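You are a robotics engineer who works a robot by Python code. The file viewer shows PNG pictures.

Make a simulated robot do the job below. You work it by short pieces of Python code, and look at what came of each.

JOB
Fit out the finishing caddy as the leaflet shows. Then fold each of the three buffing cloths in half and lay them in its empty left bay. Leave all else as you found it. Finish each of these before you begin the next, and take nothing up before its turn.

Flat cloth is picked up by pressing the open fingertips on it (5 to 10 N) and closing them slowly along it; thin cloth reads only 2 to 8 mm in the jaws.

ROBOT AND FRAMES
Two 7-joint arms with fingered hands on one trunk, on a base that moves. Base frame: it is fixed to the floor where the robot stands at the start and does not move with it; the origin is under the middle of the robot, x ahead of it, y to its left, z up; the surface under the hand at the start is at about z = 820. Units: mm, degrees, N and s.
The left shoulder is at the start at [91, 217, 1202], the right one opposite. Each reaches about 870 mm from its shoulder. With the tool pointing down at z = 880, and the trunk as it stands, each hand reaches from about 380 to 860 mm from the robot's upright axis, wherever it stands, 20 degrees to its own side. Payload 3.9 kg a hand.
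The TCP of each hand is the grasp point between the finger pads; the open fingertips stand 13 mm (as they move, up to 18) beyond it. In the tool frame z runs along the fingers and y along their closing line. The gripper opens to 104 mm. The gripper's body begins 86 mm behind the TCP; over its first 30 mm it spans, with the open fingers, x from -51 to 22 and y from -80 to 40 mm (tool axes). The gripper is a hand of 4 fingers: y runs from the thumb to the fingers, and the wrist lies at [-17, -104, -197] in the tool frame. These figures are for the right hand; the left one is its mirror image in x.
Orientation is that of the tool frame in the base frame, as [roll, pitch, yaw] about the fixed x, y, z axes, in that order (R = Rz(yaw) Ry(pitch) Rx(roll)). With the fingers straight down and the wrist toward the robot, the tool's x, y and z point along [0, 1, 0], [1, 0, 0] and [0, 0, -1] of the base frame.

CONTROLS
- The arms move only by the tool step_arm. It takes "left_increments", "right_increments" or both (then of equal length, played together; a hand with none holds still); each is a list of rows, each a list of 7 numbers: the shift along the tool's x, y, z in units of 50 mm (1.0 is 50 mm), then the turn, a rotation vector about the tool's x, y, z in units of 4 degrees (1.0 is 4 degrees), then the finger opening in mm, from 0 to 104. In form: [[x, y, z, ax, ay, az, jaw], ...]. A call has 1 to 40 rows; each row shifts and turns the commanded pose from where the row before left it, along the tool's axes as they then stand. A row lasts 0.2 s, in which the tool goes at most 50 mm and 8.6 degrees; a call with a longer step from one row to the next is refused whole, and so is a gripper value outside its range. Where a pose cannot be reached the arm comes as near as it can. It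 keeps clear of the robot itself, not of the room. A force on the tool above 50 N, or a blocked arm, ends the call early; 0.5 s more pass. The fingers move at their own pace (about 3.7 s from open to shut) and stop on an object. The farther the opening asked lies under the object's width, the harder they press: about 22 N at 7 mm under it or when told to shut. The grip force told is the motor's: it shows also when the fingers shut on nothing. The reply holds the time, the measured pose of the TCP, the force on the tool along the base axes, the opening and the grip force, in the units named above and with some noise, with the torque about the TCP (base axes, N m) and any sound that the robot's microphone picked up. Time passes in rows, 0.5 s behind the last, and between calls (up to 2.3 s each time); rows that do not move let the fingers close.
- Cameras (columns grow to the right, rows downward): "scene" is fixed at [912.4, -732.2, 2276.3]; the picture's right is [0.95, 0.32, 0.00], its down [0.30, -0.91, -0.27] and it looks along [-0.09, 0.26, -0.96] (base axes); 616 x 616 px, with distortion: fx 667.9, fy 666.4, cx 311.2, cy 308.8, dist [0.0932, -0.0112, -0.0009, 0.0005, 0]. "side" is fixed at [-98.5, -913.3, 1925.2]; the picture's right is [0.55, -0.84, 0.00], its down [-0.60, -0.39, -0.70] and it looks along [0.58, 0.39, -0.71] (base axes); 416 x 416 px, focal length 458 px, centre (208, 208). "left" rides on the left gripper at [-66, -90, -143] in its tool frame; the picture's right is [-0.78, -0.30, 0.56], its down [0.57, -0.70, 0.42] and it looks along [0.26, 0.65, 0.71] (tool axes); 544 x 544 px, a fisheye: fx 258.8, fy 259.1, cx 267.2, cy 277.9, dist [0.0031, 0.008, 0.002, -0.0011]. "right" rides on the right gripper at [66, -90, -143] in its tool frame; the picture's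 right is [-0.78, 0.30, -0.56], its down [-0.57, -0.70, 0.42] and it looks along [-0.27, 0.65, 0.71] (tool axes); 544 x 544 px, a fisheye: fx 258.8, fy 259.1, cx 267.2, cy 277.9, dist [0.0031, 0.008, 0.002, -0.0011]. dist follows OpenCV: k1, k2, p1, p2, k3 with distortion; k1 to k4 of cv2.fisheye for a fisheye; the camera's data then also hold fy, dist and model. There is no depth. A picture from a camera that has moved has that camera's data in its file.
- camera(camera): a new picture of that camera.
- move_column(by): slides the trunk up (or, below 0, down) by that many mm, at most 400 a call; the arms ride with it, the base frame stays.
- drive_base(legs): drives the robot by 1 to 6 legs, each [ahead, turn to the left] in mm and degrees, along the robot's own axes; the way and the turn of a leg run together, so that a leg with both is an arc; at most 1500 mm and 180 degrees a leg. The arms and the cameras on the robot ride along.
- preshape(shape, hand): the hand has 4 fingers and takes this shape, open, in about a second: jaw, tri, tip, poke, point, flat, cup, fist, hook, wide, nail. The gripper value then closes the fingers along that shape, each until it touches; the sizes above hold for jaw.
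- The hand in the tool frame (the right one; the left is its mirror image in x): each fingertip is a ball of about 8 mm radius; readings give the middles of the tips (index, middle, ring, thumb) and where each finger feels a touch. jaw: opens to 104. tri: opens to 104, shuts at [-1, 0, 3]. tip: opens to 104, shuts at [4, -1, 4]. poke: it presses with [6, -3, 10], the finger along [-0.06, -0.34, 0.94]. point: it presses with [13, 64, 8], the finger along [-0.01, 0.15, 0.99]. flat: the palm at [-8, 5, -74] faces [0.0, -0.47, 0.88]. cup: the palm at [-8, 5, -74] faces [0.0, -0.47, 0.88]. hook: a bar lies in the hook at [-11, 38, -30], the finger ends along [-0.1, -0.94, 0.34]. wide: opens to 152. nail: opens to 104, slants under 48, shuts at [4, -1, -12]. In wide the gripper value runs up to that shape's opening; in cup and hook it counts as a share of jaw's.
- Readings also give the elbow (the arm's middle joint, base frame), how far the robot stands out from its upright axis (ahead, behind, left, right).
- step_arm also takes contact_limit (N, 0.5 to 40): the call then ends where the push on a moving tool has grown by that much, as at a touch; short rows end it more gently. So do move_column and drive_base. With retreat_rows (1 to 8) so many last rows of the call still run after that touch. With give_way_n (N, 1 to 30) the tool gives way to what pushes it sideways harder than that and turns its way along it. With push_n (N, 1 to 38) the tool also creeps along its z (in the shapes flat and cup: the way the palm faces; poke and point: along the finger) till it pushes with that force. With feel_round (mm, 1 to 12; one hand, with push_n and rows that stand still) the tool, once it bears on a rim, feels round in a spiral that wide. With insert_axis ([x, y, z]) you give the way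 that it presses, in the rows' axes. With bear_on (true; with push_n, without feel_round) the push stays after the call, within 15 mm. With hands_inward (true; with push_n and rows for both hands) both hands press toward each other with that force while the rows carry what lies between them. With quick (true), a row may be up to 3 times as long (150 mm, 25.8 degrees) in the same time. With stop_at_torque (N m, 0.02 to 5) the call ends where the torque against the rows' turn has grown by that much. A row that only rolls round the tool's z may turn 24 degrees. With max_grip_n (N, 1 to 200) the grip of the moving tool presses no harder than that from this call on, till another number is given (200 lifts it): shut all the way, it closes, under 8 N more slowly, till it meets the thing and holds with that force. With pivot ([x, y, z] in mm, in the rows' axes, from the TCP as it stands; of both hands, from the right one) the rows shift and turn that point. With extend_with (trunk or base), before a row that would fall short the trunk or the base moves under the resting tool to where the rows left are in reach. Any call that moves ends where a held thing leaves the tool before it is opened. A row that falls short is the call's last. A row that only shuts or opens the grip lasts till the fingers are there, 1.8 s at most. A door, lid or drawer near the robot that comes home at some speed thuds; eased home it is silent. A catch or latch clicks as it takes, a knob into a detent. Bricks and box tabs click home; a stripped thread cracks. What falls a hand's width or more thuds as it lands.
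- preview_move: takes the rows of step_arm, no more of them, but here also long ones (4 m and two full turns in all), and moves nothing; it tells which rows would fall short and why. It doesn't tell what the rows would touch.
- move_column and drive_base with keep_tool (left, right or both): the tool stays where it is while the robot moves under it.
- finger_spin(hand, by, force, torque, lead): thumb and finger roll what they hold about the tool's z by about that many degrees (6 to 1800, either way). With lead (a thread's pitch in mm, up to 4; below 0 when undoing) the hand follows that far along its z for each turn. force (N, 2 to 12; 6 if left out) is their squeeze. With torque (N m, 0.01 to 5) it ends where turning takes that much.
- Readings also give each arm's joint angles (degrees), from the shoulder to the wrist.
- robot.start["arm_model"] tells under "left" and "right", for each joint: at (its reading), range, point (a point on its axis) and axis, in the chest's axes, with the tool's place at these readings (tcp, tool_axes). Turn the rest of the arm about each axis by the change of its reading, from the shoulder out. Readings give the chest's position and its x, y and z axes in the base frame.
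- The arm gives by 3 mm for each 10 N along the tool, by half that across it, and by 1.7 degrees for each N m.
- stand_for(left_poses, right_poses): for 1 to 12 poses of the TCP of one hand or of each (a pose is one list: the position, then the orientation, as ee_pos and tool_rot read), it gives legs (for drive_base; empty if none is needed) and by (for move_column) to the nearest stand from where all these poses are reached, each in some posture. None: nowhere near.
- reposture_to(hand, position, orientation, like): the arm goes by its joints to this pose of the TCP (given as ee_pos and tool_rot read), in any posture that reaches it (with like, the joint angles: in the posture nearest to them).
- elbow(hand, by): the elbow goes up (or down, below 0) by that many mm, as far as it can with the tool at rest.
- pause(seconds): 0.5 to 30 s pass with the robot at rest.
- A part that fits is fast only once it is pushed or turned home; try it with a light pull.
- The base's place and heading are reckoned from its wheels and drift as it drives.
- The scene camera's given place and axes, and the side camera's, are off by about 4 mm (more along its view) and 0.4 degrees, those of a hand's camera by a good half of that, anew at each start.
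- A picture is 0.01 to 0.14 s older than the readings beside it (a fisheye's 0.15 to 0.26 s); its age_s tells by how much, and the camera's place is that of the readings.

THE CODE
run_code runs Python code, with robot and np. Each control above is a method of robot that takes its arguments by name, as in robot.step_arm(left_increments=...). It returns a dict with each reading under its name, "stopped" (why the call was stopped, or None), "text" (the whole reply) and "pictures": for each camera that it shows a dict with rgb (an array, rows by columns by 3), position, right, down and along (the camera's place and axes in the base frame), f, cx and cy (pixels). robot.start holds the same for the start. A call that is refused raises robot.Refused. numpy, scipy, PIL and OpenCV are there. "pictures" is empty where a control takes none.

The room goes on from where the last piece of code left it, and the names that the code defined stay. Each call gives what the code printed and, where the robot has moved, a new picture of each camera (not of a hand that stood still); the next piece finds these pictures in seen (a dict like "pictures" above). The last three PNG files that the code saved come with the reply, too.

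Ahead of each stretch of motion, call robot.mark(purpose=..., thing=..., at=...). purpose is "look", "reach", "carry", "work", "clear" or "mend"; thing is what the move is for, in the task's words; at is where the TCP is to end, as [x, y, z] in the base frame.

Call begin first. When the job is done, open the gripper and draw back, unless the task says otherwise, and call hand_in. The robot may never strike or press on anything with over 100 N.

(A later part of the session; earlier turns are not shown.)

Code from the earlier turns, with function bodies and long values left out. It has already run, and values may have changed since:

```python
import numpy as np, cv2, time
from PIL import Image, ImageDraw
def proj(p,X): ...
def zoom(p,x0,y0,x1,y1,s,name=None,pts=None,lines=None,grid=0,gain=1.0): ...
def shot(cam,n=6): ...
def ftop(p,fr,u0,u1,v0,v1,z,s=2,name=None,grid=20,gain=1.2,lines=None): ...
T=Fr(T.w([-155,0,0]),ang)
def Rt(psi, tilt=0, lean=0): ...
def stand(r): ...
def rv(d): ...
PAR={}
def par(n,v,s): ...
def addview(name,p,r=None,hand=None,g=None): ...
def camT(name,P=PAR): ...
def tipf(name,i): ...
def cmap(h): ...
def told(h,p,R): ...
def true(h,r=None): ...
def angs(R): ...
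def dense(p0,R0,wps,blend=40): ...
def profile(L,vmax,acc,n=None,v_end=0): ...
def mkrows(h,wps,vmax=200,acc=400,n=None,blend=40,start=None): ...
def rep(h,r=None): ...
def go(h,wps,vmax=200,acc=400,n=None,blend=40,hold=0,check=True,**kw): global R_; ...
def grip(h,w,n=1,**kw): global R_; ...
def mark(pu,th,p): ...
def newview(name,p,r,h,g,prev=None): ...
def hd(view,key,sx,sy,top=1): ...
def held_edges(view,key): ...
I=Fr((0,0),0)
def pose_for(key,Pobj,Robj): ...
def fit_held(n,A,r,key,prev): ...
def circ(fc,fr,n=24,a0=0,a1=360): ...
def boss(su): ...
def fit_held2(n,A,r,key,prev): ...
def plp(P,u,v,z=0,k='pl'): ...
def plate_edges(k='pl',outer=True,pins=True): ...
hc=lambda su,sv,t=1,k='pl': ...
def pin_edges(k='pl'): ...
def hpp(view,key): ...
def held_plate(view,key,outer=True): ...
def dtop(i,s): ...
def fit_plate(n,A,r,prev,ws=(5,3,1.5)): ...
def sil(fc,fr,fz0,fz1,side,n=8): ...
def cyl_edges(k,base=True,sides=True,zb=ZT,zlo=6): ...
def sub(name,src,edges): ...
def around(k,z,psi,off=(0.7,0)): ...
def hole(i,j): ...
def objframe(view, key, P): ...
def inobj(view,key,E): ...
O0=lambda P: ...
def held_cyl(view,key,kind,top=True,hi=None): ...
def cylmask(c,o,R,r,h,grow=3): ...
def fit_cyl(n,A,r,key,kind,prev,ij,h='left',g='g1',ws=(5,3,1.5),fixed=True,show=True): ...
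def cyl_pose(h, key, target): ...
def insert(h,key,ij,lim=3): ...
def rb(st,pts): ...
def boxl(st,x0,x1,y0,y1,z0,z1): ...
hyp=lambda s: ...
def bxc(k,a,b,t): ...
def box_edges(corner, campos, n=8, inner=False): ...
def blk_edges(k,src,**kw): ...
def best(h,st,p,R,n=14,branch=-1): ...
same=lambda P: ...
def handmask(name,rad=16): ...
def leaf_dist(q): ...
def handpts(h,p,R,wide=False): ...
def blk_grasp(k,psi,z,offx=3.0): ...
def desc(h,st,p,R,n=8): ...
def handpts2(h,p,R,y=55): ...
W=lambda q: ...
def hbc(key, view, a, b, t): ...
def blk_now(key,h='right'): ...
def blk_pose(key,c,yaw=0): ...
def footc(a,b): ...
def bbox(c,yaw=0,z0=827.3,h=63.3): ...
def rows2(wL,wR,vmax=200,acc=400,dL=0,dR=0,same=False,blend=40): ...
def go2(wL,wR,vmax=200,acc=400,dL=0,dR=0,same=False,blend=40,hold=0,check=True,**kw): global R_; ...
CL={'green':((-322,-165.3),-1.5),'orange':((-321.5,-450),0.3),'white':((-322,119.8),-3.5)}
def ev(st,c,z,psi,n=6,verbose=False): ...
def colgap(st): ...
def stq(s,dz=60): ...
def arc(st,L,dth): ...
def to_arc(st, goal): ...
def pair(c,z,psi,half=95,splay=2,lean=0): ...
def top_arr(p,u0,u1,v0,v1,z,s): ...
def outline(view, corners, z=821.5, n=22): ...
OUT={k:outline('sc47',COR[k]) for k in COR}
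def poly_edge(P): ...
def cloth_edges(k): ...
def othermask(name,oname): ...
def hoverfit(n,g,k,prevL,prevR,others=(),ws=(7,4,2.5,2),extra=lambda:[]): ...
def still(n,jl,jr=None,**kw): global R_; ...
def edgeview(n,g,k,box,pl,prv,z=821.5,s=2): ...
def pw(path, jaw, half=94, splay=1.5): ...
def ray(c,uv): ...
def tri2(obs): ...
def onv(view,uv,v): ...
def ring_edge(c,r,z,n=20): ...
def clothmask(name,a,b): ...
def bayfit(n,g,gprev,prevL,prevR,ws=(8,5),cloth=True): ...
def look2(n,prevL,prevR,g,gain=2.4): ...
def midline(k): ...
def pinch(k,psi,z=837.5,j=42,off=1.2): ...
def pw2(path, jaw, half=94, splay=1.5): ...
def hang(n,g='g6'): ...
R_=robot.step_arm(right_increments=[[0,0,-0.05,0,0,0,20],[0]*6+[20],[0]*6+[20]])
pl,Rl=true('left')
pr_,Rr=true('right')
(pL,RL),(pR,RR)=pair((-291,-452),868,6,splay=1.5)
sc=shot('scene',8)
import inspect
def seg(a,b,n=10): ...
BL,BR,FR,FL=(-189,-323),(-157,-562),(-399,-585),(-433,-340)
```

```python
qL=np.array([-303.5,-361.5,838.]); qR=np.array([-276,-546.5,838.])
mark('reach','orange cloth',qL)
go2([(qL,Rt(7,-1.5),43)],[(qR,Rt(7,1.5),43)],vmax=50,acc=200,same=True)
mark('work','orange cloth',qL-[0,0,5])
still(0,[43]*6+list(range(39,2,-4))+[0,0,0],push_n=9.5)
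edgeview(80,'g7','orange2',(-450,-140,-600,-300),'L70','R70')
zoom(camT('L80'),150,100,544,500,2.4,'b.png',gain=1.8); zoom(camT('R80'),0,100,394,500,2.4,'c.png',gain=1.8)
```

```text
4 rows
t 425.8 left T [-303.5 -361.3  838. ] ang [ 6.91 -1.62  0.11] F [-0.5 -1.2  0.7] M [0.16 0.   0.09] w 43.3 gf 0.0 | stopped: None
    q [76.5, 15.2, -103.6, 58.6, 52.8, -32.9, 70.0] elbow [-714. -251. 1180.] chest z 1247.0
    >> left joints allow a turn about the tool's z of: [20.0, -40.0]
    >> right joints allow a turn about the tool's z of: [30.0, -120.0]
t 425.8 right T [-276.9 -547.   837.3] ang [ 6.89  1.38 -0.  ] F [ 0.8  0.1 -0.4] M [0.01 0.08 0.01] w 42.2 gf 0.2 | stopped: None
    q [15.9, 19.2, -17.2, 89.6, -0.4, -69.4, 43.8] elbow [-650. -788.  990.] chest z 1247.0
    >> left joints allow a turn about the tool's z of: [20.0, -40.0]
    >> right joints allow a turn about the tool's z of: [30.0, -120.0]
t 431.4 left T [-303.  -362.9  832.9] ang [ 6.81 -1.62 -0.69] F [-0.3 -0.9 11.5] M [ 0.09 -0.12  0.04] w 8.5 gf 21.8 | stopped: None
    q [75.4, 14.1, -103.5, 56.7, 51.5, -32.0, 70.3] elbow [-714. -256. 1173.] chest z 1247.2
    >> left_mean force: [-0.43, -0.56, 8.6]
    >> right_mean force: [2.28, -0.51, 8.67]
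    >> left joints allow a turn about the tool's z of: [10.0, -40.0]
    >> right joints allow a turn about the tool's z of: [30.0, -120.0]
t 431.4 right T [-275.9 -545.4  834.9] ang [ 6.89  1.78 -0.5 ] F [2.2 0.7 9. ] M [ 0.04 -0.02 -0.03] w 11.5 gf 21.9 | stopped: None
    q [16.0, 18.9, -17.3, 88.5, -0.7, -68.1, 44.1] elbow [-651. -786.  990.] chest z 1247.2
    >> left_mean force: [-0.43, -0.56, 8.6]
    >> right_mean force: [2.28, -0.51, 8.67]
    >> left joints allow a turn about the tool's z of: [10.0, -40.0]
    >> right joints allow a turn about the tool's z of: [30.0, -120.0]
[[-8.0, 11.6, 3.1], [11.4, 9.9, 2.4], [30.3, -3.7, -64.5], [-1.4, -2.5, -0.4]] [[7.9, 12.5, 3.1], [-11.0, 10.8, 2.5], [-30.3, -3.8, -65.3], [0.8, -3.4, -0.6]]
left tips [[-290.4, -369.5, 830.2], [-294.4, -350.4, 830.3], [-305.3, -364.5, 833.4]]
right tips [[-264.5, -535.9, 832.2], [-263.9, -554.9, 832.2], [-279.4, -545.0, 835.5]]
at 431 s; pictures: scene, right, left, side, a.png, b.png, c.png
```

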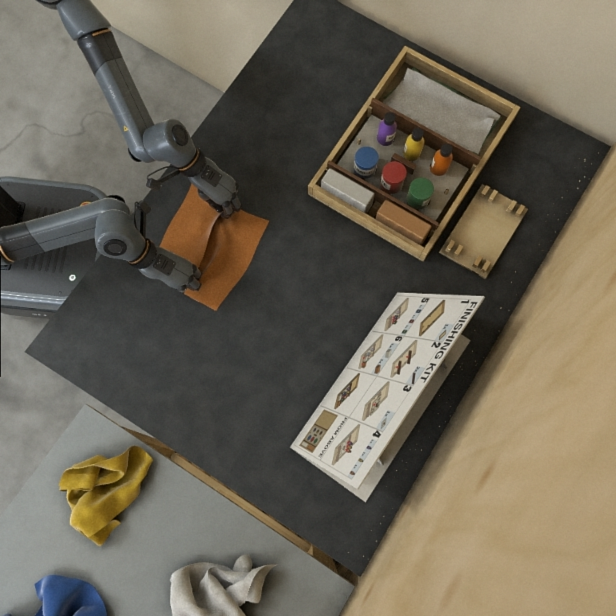

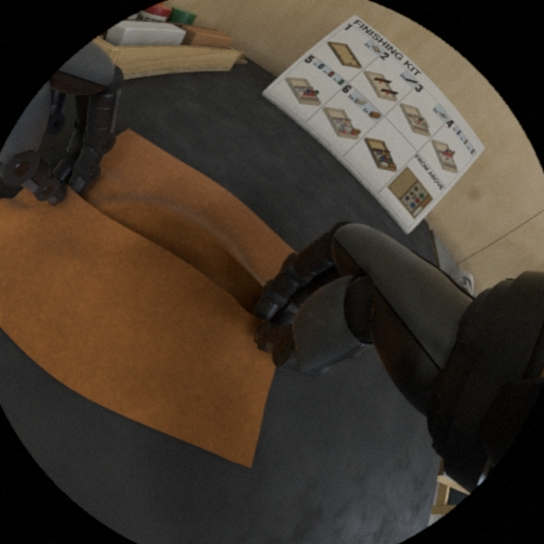

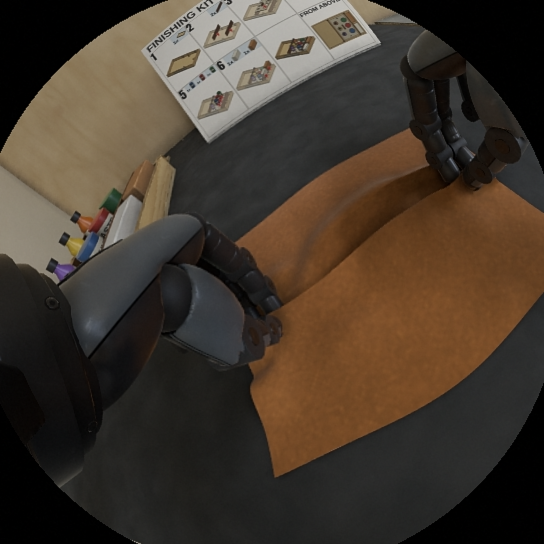

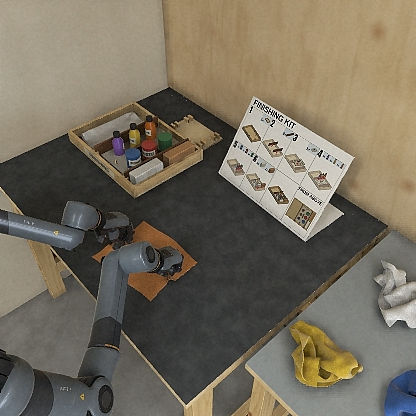

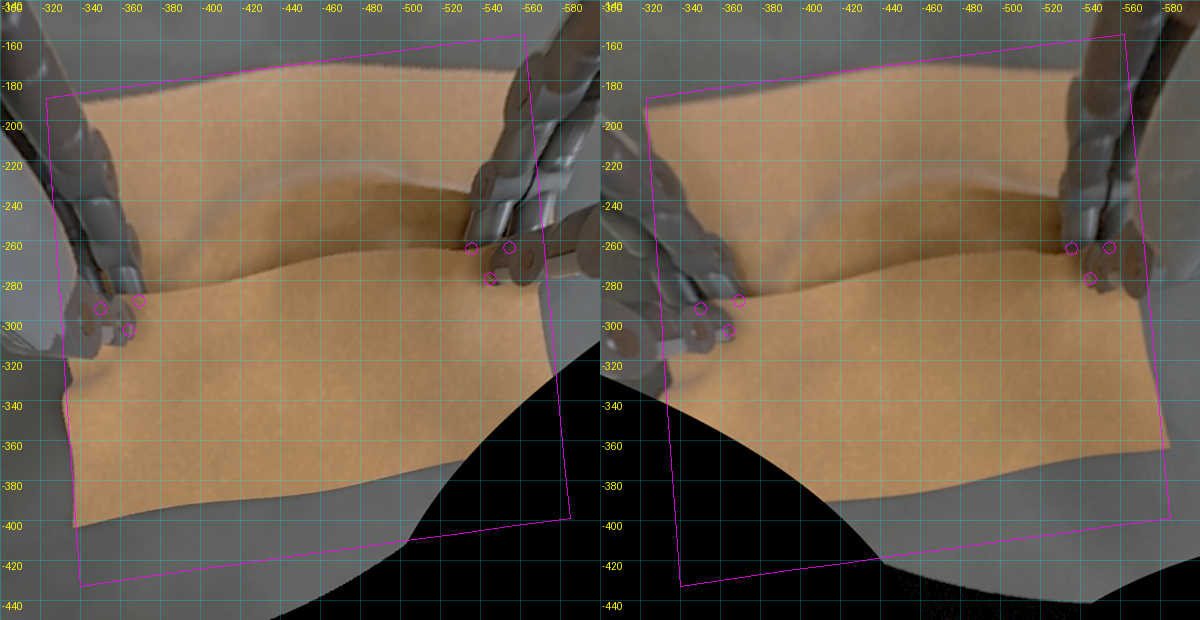

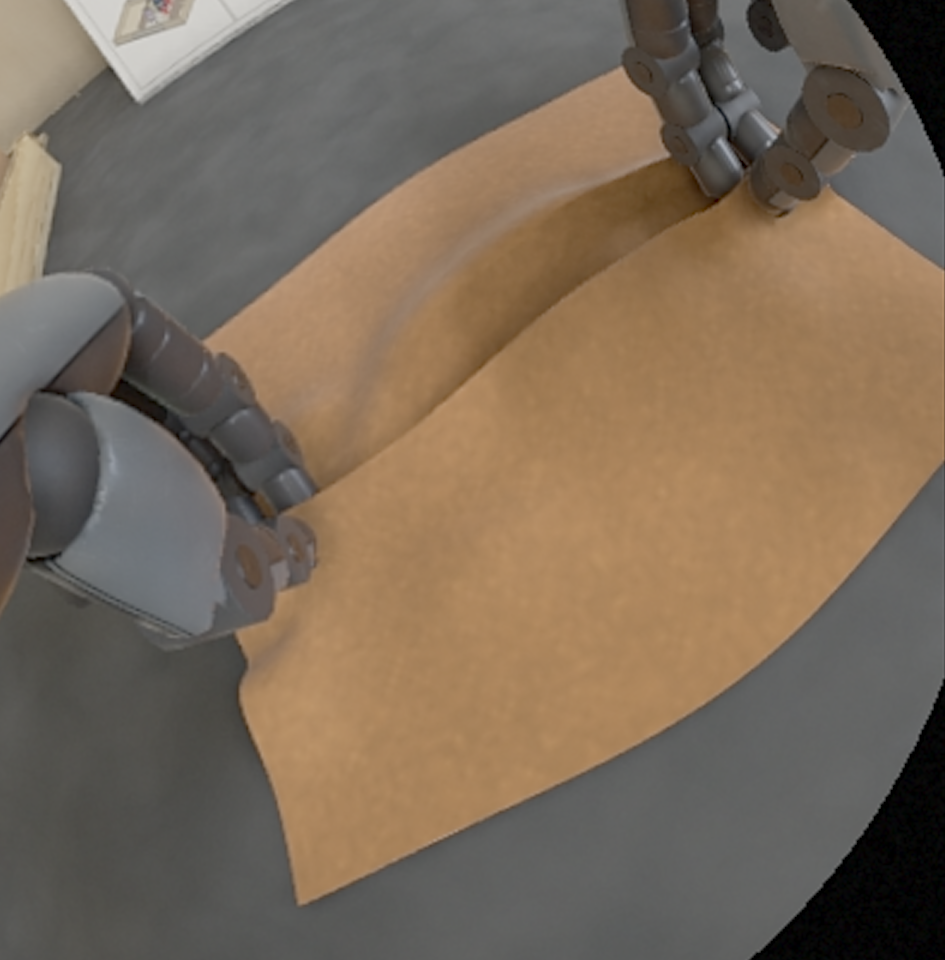

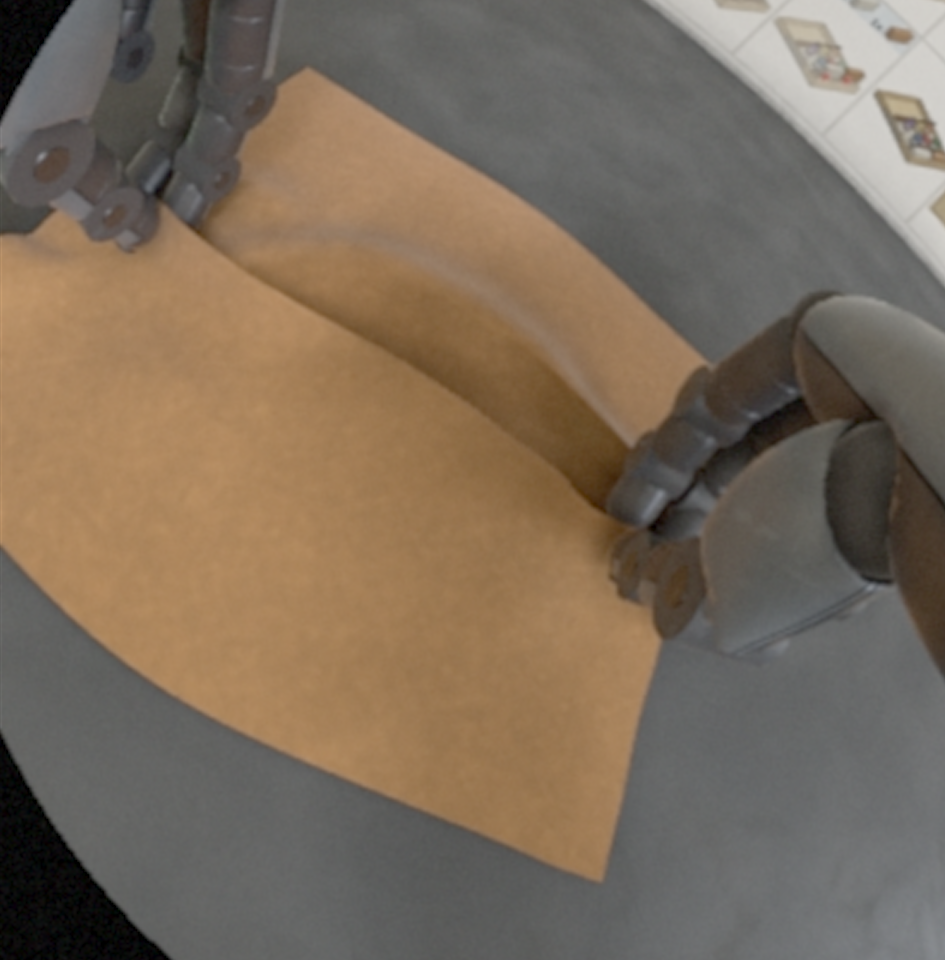

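```python
c0=(true('left')[0][:2]+true('right')[0][:2])/2; print(c0)
wL,wR=pw([(c0,860,8.4),(c0+[-8,0],1000,8.4)],0,half=93.5,splay=1.5)
mark('work','orange cloth',wL[-1][0])
go2(wL,wR,vmax=70,acc=150,same=True,hold=2)
hang(81,'g7')
```

```text
[-289.44967199 -454.12216842]
17 rows
t 434.9 left T [-310.3 -360.9  993. ] ang [ 8.41 -1.33  0.51] F [-0.5 -2.   0.5] M [ 0.13 -0.04  0.07] w 5.9 gf 22.1 | stopped: None
    q [90.1, 29.5, -95.6, 80.2, 62.5, -47.3, 67.6] elbow [-725. -206. 1272.] chest z 1245.5
    >> left_mean force: [-0.99, -1.81, 0.45]
    >> right_mean force: [1.12, 1.16, -0.32]
    >> left joints allow a turn about the tool's z of: [70.0, -40.0]
    >> right joints allow a turn about the tool's z of: [30.0, -170.0]
t 434.9 right T [-282.3 -547.   992.3] ang [8.49 1.39 0.71] F [ 0.7  1.4 -0.3] M [-0.02  0.08 -0.02] w 1.9 gf 21.8 | stopped: None
    q [24.9, 21.4, -10.9, 104.6, 6.9, -92.9, 37.4] elbow [-607. -775. 1013.] chest z 1245.5
    >> left_mean force: [-0.99, -1.81, 0.45]
    >> right_mean force: [1.12, 1.16, -0.32]
    >> left joints allow a turn about the tool's z of: [70.0, -40.0]
    >> right joints allow a turn about the tool's z of: [30.0, -170.0]
at 436 s; pictures: scene, right, left, side, a.png, b.png, c.png
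```

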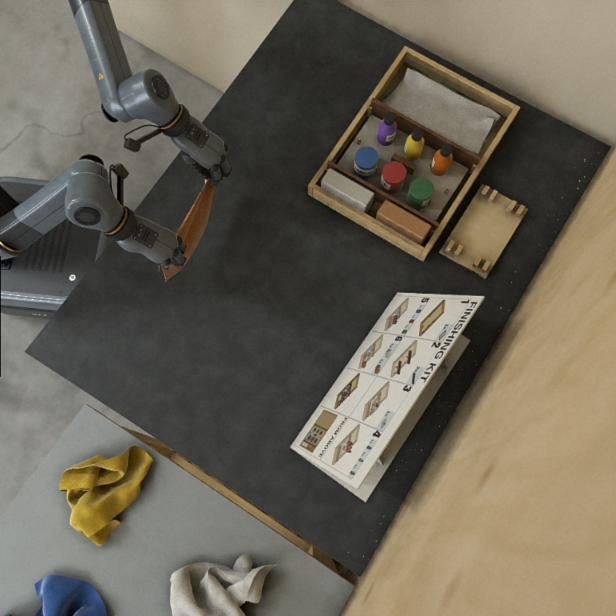

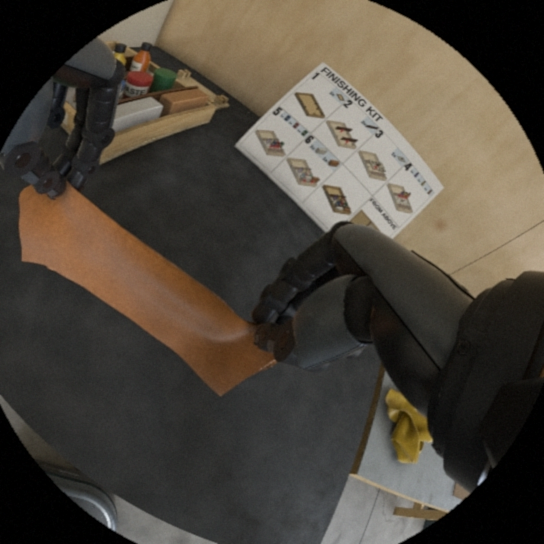

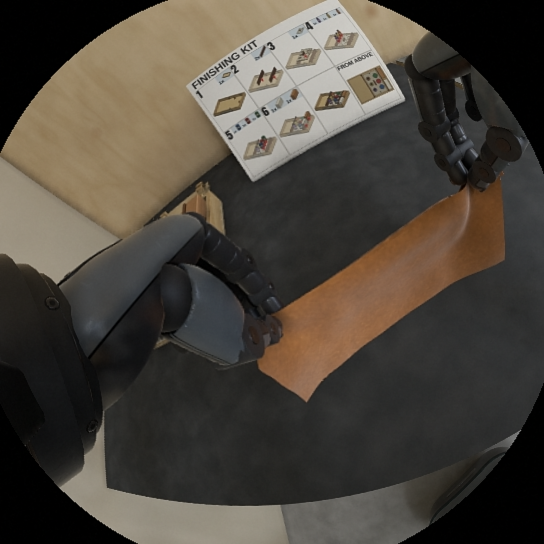

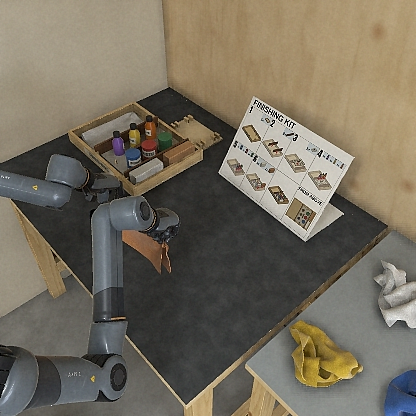

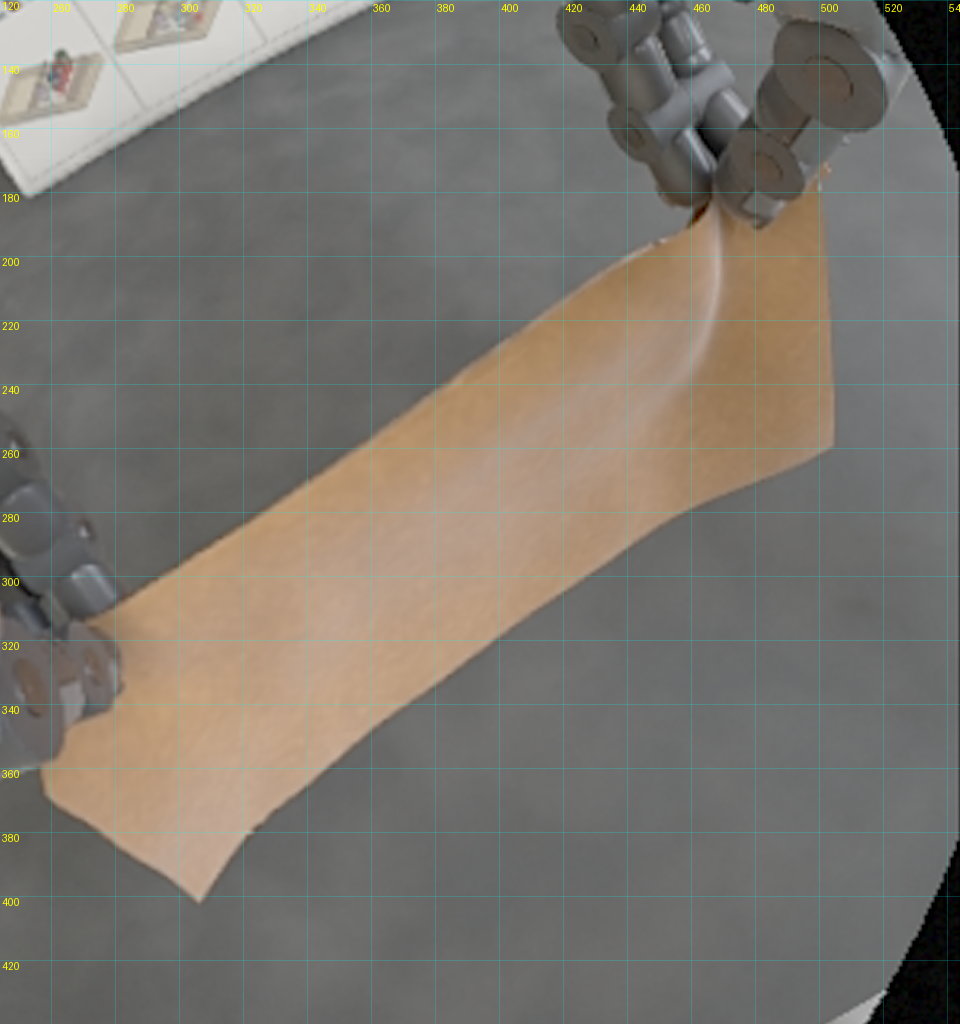

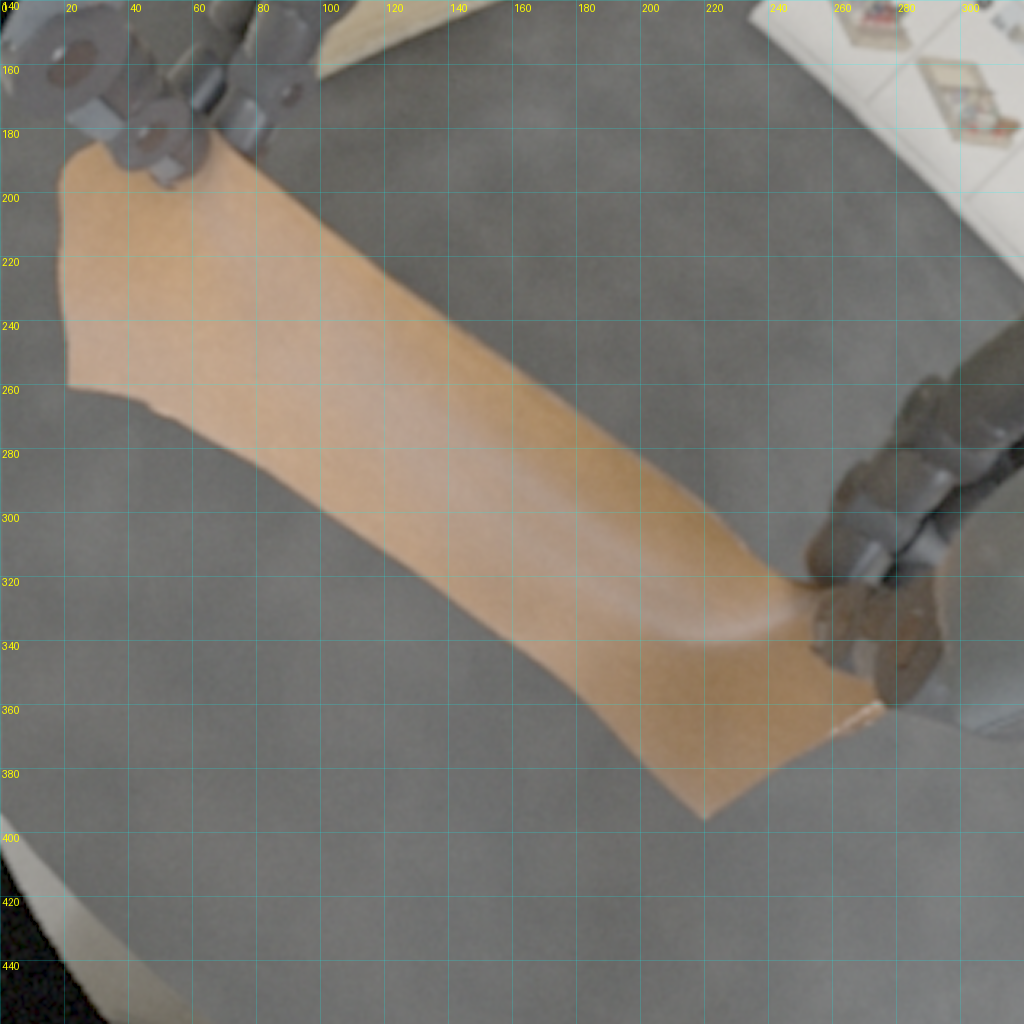

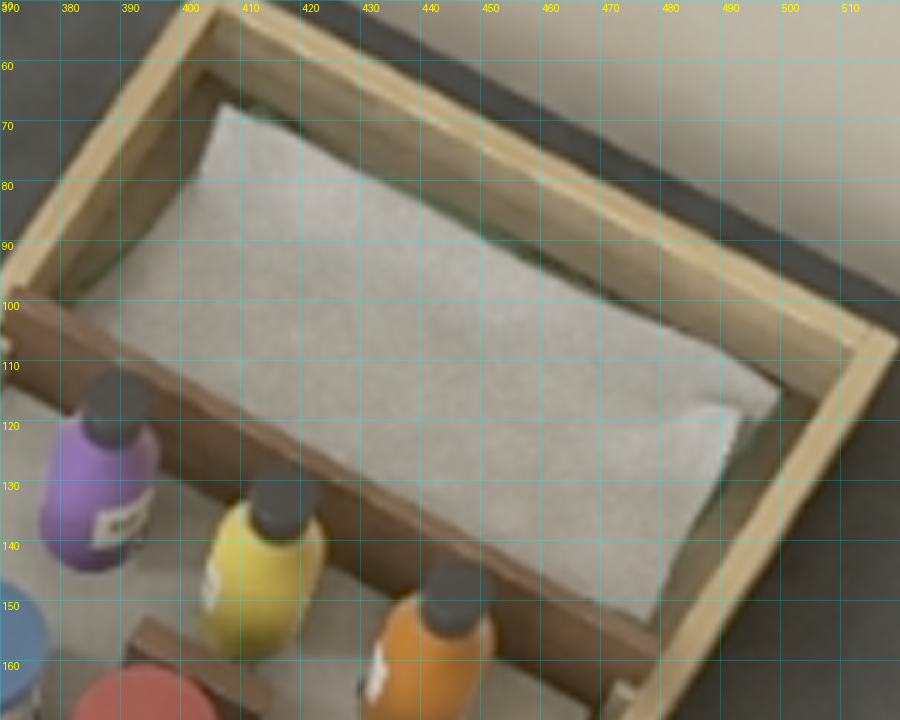

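```python
zoom(camT('sd81'),110,205,200,295,10,'a.png',gain=1.7,grid=10); zoom(camT('sc81'),140,160,250,300,7,'b.png',gain=1.8,grid=10)
print('front right corner',tri2([('L81',(504.5,259)),('R81',(220,396))]))
print('front left corner',tri2([('L81',(306,402)),('R81',(21.5,260.5))]))
for v_ in ('sc81','sd81','L81','R81'): print(v_,camT(v_)['position'].round(0))
print(R_['right_fingertips'],R_['left_fingertips'])
print(R_['text'])
```

```text
front right corner (array([-312.7, -574.7,  885.2]), [0.2, 0.2])
front left corner (array([-352.9, -326.1,  876.3]), [0.4, 0.4])
sc81 [ 215. -787. 2276.]
sd81 [ -718. -1220.  1924.]
L81 [-391. -431. 1134.]
R81 [-377. -497. 1137.]
[[7.8, 9.9, 5.0], [-11.3, 8.0, 3.2], [-30.3, -3.8, -65.3], [-0.1, -3.7, 0.9]] [[-8.0, 11.6, 3.1], [11.5, 8.7, 3.5], [30.3, -3.7, -64.5], [-1.4, -2.5, -0.4]]
t: 434.9
left_ee_pos: [513.0, -185.5, 988.3]
left_tool_rot: [-179.4, 1.3, 83.4]
left_ft_force: [-1.0, -1.8, 0.5]
left_mean force: [-0.99, -1.81, 0.45]
left_moment: [0.12, -0.07, 0.07]
left_width: 5.9
left_grasp_force: 22.1
left_shape: tri
left_fingertips: [[-8.0, 11.6, 3.1], [11.5, 8.7, 3.5], [30.3, -3.7, -64.5], [-1.4, -2.5, -0.4]]
left_joint angles: [90.1, 29.5, -95.6, 80.2, 62.5, -47.3, 67.6]
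left_elbow: [153.9, 70.2, 1272.0]
right_ee_pos: [498.5, -375.1, 995.3]
right_tool_rot: [-179.4, -1.6, 84.0]
right_ft_force: [1.0, 1.2, -0.3]
right_mean force: [1.12, 1.16, -0.32]
right_moment: [0.0, 0.08, -0.02]
right_width: 1.9
right_grasp_force: 21.8
right_shape: tri
right_fingertips: [[7.8, 9.9, 5.0], [-11.3, 8.0, 3.2], [-30.3, -3.8, -65.3], [-0.1, -3.7, 0.9]]
right_joint angles: [24.9, 21.4, -10.9, 104.6, 6.9, -92.9, 37.4]
right_elbow: [122.1, -509.9, 1013.1]
left joints allow a turn about the tool's z of: [70.0, -40.0]
right joints allow a turn about the tool's z of: [30.0, -170.0]
trunk travel left (down, up): [-699.0, 241.0]
robot x, y, heading: [-168.2, -253.2, 12.2]
stands out: [730.0, 240.0, 320.0, 380.0]
chest position: [-164.5, -252.4, 1245.5]
chest axes: [[0.978, 0.2086, -0.0002], [-0.2086, 0.978, 0.0001], [0.0002, -0.0001, 1.0]]
at 436 s; pictures: a.png, b.png
```

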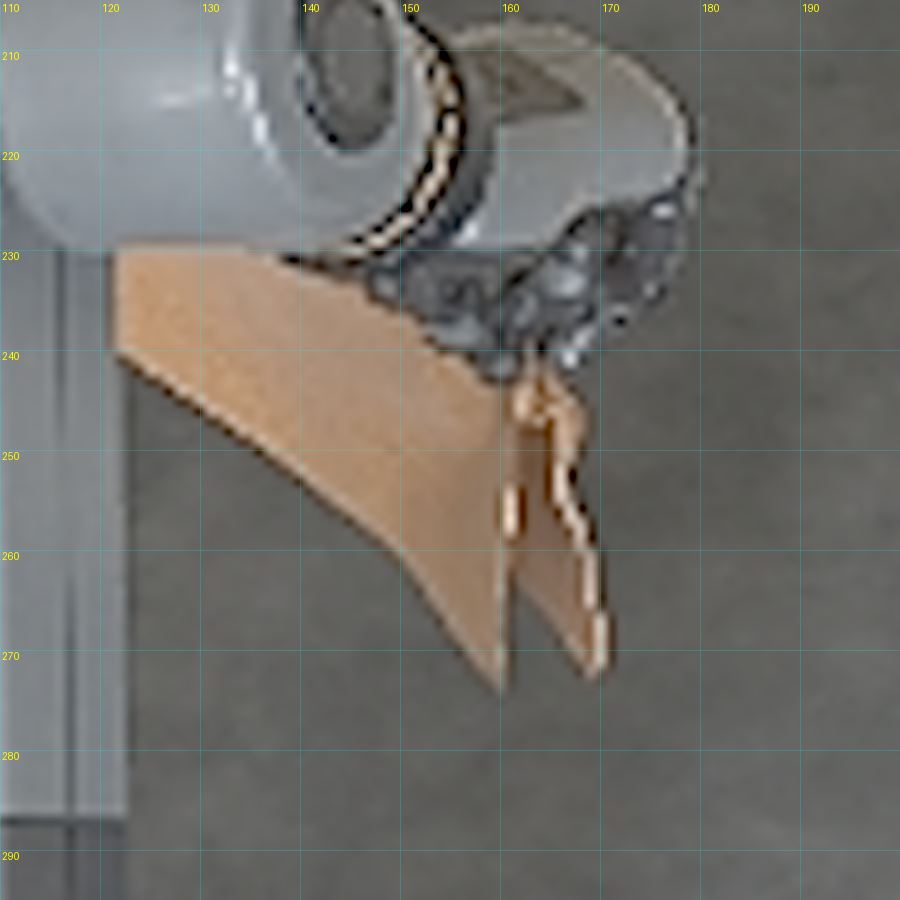

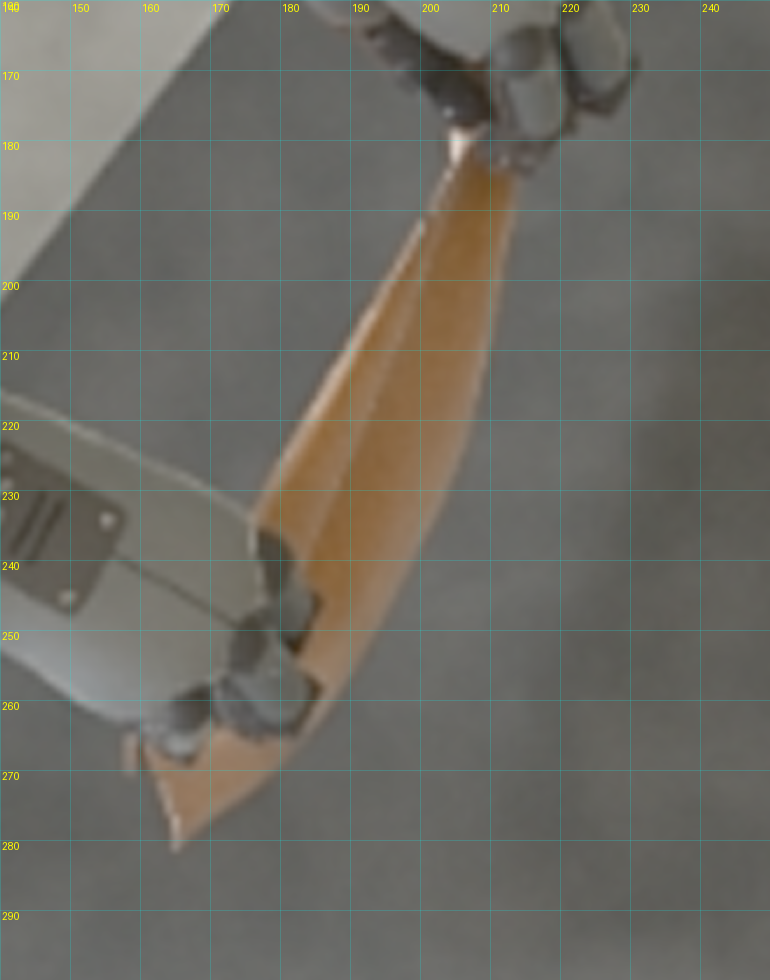

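```python
print('back right corner',tri2([('sd81',(169.6,272.6)),('sc81',(164.7,281))]))
print('front right corner in side / scene',proj(camT('sd81'),np.array([[-312.7,-574.7,885.2]])),proj(camT('sc81'),np.array([[-312.7,-574.7,885.2]])))
print('front right with side',tri2([('L81',(504.5,259)),('R81',(220,396)),('sd81',(159.8,274))]))
# back half's lower edge as seen by the scene camera, cut with the vertical plane under the grips
pL,pR=true('left')[0],true('right')[0]; d=(pL-pR); d[2]=0; d/=np.linalg.norm(d); n=np.array([d[1],-d[0],0])
for uv in [(164.7,281),(180,268),(190,252),(200,235),(206,222),(210,205),(213.5,186)]:
    o=camT('sc81')['position']; r=ray(camT('sc81'),uv); r=np.array(r).ravel()[-3:]
    out=[]
    for z in (850,865,880):
        X=o+r*(z-o[2])/r[2]; out.append((z,round(float((X-pR)@d)),round(float((X-pR)@n))))
    print(uv,out)
```

```text
back right corner (array([-289.3, -584.3,  886.4]), [0.1, 0.1])
front right corner in side / scene [[160.82701799 275.32131545]] [[158.64818666 272.13551426]]
front right with side (array([-314. , -572.5,  890.1]), [0.6, 0.7, 0.2])
(164.7, 281) [(850, -29, -25), (865, -32, -20), (880, -35, -15)]
(180, 268) [(850, 13, -8), (865, 9, -3), (880, 6, 2)]
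(190, 252) [(850, 56, -5), (865, 52, 0), (880, 48, 5)]
(200, 235) [(850, 102, -2), (865, 98, 2), (880, 93, 7)]
(206, 222) [(850, 136, -4), (865, 131, 1), (880, 127, 6)]
(210, 205) [(850, 177, -14), (865, 172, -9), (880, 167, -4)]
(213.5, 186) [(850, 224, -28), (865, 218, -23), (880, 212, -18)]
at 436 s; pictures: none, as the robot has not moved
```

```python
st=stand(R_); print(np.round(st,1), PAR['g7'], PAR['g6'])
Q=(-551,-269,51.5,st[3])
Rg,c,g,e,Re=cmap('left')
ch=T.l(R_['chest position']); ch_true=Rg@(ch-c)+c+g; hd=st[2]+np.degrees(np.arctan2(Rg[1,0],Rg[0,0]))
stT=(ch_true[0],ch_true[1],hd,st[3]); print('true stand',np.round(stT,1))
L,dth,err=to_arc(stT,Q); print(L,dth,err)
for f in np.linspace(0,1,6):
    s=arc(stT,L*f,dth*f); print(np.round(s,1),round(colgap(s),1))
end=arc(stT,L,dth)
rel=rv([0,0,-end[2]])[:2,:2]@(np.array([0,65])-np.array(end[:2])); cnow=np.array(stT[:2])+rv([0,0,stT[2]])[:2,:2]@rel; psin=90-end[2]+stT[2]
print(rel,cnow,psin)
c1=(true('left')[0][:2]+true('right')[0][:2])/2
path=[(c1+(cnow-c1)*t,993+(1086-993)*min(1,t*1.15),8.4+(psin-8.4)*t) for t in (0.2,0.4,0.6,0.8,1.0)]
wL,wR=pw(path,0,half=93.3,splay=2)
a,b=rows2(wL,wR,110,200,same=True)
print(len(a)); print(robot.preview_move(left_increments=a,right_increments=b)['text'])
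```

```text
[-950.3 -599.1   27.1   62.5] [-1.56429962  1.90235153 -0.14928504] [-3.83838072 -2.36610937 -0.25560279]
true stand [-951.8 -597.2   26.9   62.5]
522.1433531204464 24.82392643914909 0.2250249353899676
[-951.8 -597.2   26.9   62.5] 486.3
[-860.9 -546.    31.9   62.5] 384.9
[-774.7 -487.1   36.8   62.5] 288.4
[-693.9 -421.    41.8   62.5] 197.3
[-619.2 -348.1   46.8   62.5] 112.5
[-551.  -269.    51.7   62.5] 34.5
[ 603.51504687 -225.66920083] [-311.51540367 -525.41420638] 65.17607356085091
18
every row is in reach
left fingertips at the last pose, as now bent (base frame): [[412.0, -282.0, 1079.0], [396.0, -271.0, 1078.0], [371.0, -267.0, 1145.0], [397.0, -288.0, 1081.0]]
right fingertips at the last pose, as now bent (base frame): [[548.0, -393.0, 1086.0], [561.0, -407.0, 1086.0], [570.0, -430.0, 1153.0], [545.0, -409.0, 1088.0]]
at 436 s; pictures: scene, side
```

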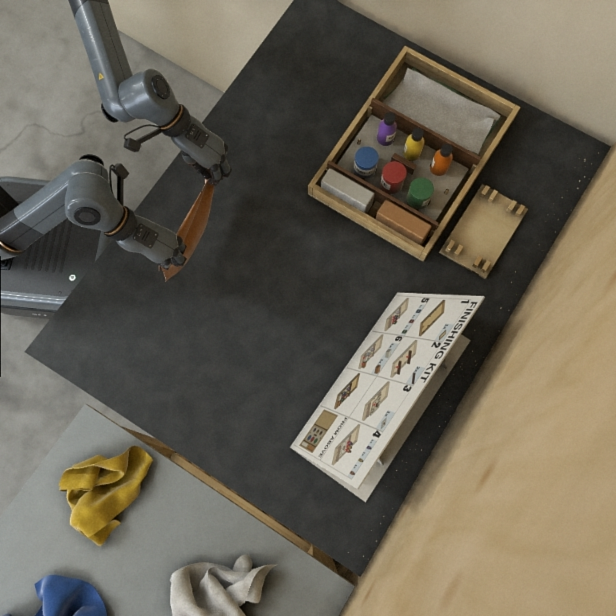

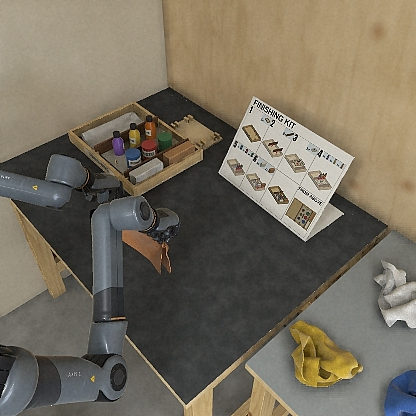

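```python
mark('carry','orange cloth',np.array([-93.,65,1086]))
go2(wL,wR,vmax=110,acc=200,same=True)
ok=R_['stopped'] is None and R_['left_width']>0.8 and R_['right_width']>0.8 and min(true('left')[0][2],true('right')[0][2])>1078
print(ok)
if ok:
    R_=robot.drive_base(legs=[[518,24.7]]); print(R_['stopped']); print(np.round(stand(R_),1)); rep('left'); rep('right')
    robot.pause(seconds=0.5) if False else None
```

```text
18 rows
t 440.1 left T [-395.5 -486.1 1086.1] ang [65.21 -1.79 -0.13] F [ 1.9 -1.5  0.4] M [ 0.02 -0.01 -0.03] w 5.9 gf 22.2 | stopped: None
    q [102.8, 12.5, -85.6, 84.9, 72.7, -99.9, 130.1] elbow [-688. -304. 1317.] chest z 1246.3
    >> left joints allow a turn about the tool's z of: [190.0, -40.0]
    >> right joints allow a turn about the tool's z of: [10.0, -60.0]
t 440.1 right T [-227.4 -564.6 1086.7] ang [65.28  2.17  0.04] F [-2.   1.1 -0.2] M [ 0.    0.03 -0.01] w 1.9 gf 21.9 | stopped: None
    q [43.3, 35.5, 1.3, 85.5, 56.3, -94.9, -20.4] elbow [-525. -789. 1108.] chest z 1246.3
    >> left joints allow a turn about the tool's z of: [190.0, -40.0]
    >> right joints allow a turn about the tool's z of: [10.0, -60.0]
True
None
[-556.2 -274.5   51.7   63.4]
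t 443.8 left T [ -97.5   57.8 1085.4] ang [89.72 -1.79  0.01] F [ 2.7 -0.6  0.4] M [ 0.05  0.01 -0.01] w 5.9 gf 22.2 | stopped: None
    q [102.8, 12.5, -85.6, 84.9, 72.6, -99.8, 130.0] elbow [-442.  103. 1317.] chest z 1246.4
t 443.8 right T [  88.    59.4 1085.6] ang [89.78  1.97 -0.07] F [-2.4  0.3  0.2] M [-0.04  0.04  0.01] w 1.9 gf 22.1 | stopped: None
    q [43.1, 35.5, 1.3, 85.8, 56.1, -94.7, -20.4] elbow [ -91. -271. 1107.] chest z 1246.4
at 444 s; pictures: scene, right, left, side
```

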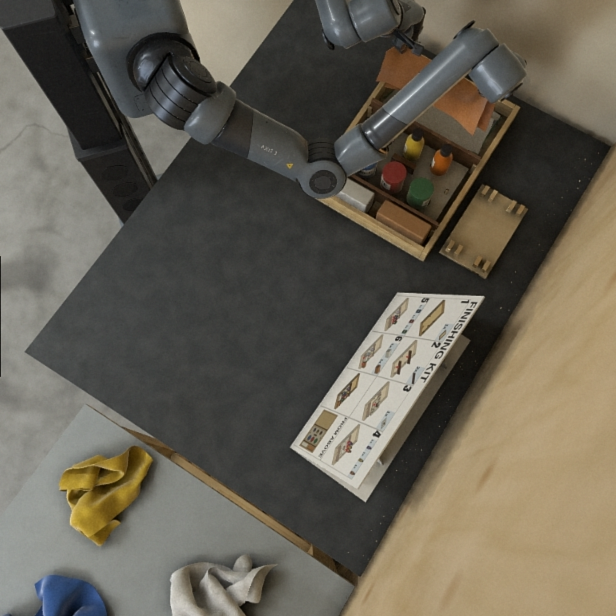

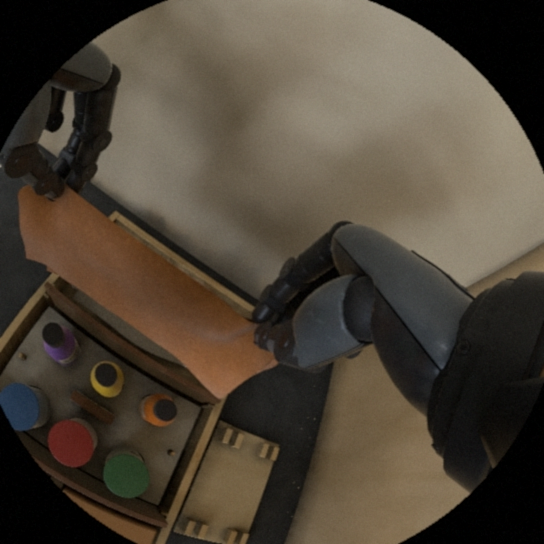

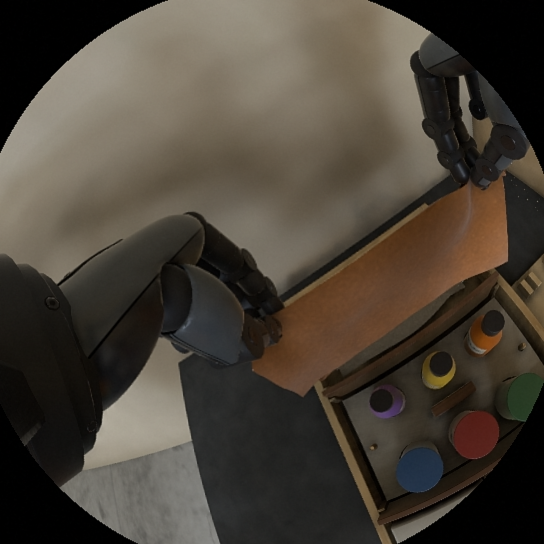

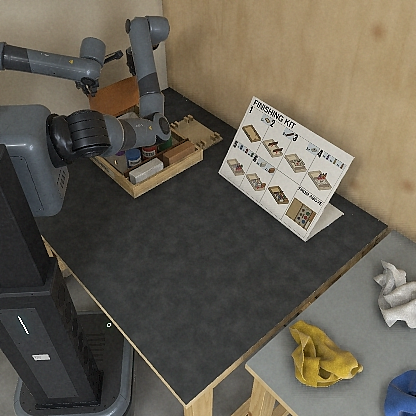

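```python
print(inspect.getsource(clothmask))
bayfit(82,'g8','g7','L53','R53')
print(PAR['g8'])
```

```text
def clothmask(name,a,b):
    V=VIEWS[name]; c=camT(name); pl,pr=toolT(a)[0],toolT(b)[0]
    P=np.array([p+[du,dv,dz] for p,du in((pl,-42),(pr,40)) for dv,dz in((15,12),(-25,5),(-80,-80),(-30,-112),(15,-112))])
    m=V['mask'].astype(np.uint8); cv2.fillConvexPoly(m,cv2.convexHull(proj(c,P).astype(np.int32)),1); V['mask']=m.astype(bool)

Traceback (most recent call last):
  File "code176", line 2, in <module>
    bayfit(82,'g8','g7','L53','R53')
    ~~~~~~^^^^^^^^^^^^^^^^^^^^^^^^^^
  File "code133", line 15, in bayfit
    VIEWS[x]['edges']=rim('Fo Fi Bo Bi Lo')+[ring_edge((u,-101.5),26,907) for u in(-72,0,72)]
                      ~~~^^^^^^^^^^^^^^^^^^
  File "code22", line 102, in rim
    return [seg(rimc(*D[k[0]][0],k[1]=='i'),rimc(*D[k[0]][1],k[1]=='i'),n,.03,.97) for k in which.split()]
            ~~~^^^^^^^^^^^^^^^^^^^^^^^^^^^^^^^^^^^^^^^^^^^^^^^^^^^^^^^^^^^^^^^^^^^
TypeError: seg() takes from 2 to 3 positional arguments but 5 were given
at 445 s; pictures: none, as the robot has not moved
```

```python
import linecache
# other names I reused in the last pieces
def seg(fa,fb,n=12,t0=.06,t1=.94):
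    def f(P,c):
        a,b=np.array(fa(P),float),np.array(fb(P),float); d=(b-a)/np.linalg.norm(b-a)
        return a+(b-a)*np.linspace(t0,t1,n)[:,None],np.tile(d,(n,1))
    return (f,)
bayfit(82,'g8','g7','L53','R53')
print(PAR['g8'])
```

```text
g8 [ 0.18  0.42 -0.06] +- [2.1 2.7 0.2]
EL82 [ 1.68  1.21  1.26 -0.24  0.36  0.34] +- [1.8 1.8 0.7 0.2 0.2 0.2]
ER82 [ 0.42  1.55 -4.13 -0.05  0.6  -0.23] +- [1.8 1.9 0.7 0.2 0.2 0.2]
rms 0.58
left [ -98.6   59.5 1082. ] [89.84 -1.34  0.25]
right [  91.7   60.8 1084.5] [89.86  2.5  -0.25]
[ 0.18002039  0.41828506 -0.05868408]
at 445 s; pictures: a.png
```

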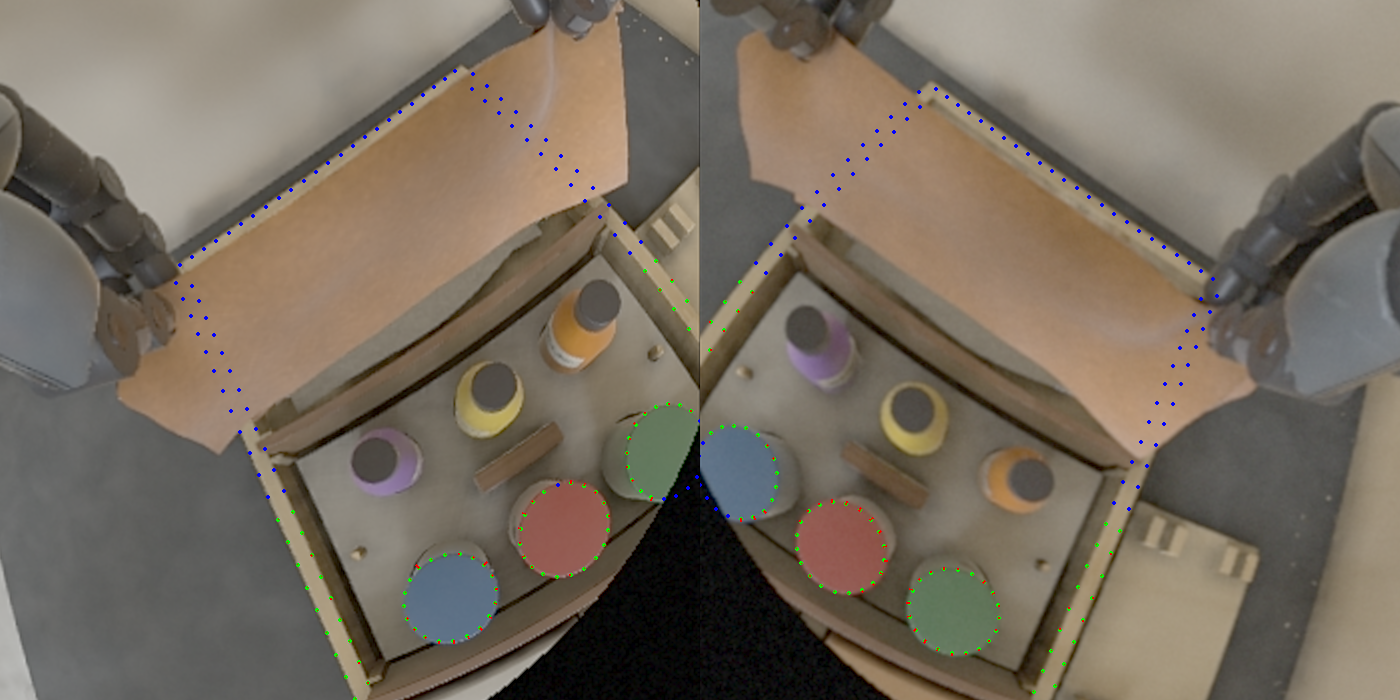

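```python
robot.camera(camera='side'); sc=shot('scene',6); sd=shot('side',8)
addview('sc82',sc,g='scene'); addview('sd82',sd,g='side')
zoom(camT('L82'),244,160,544,440,3.2,'a.png',gain=2,grid=20); zoom(camT('R82'),0,160,300,440,3.2,'b.png',gain=2.2,grid=20)
i1=zoom(camT('sc82'),365,30,525,150,5,'c.png',gain=1.6,grid=10)
i1=Image.open('c.png').copy(); zoom(camT('sd82'),75,60,165,135,8,'c.png',gain=1.6,grid=10); i2=Image.open('c.png').copy()
im=Image.new('RGB',(i1.width+i2.width,600)); im.paste(i1,(0,0)); im.paste(i2,(i1.width,0)); im.save('c.png')
```

```text
at 445 s; pictures: a.png, b.png, c.png
```

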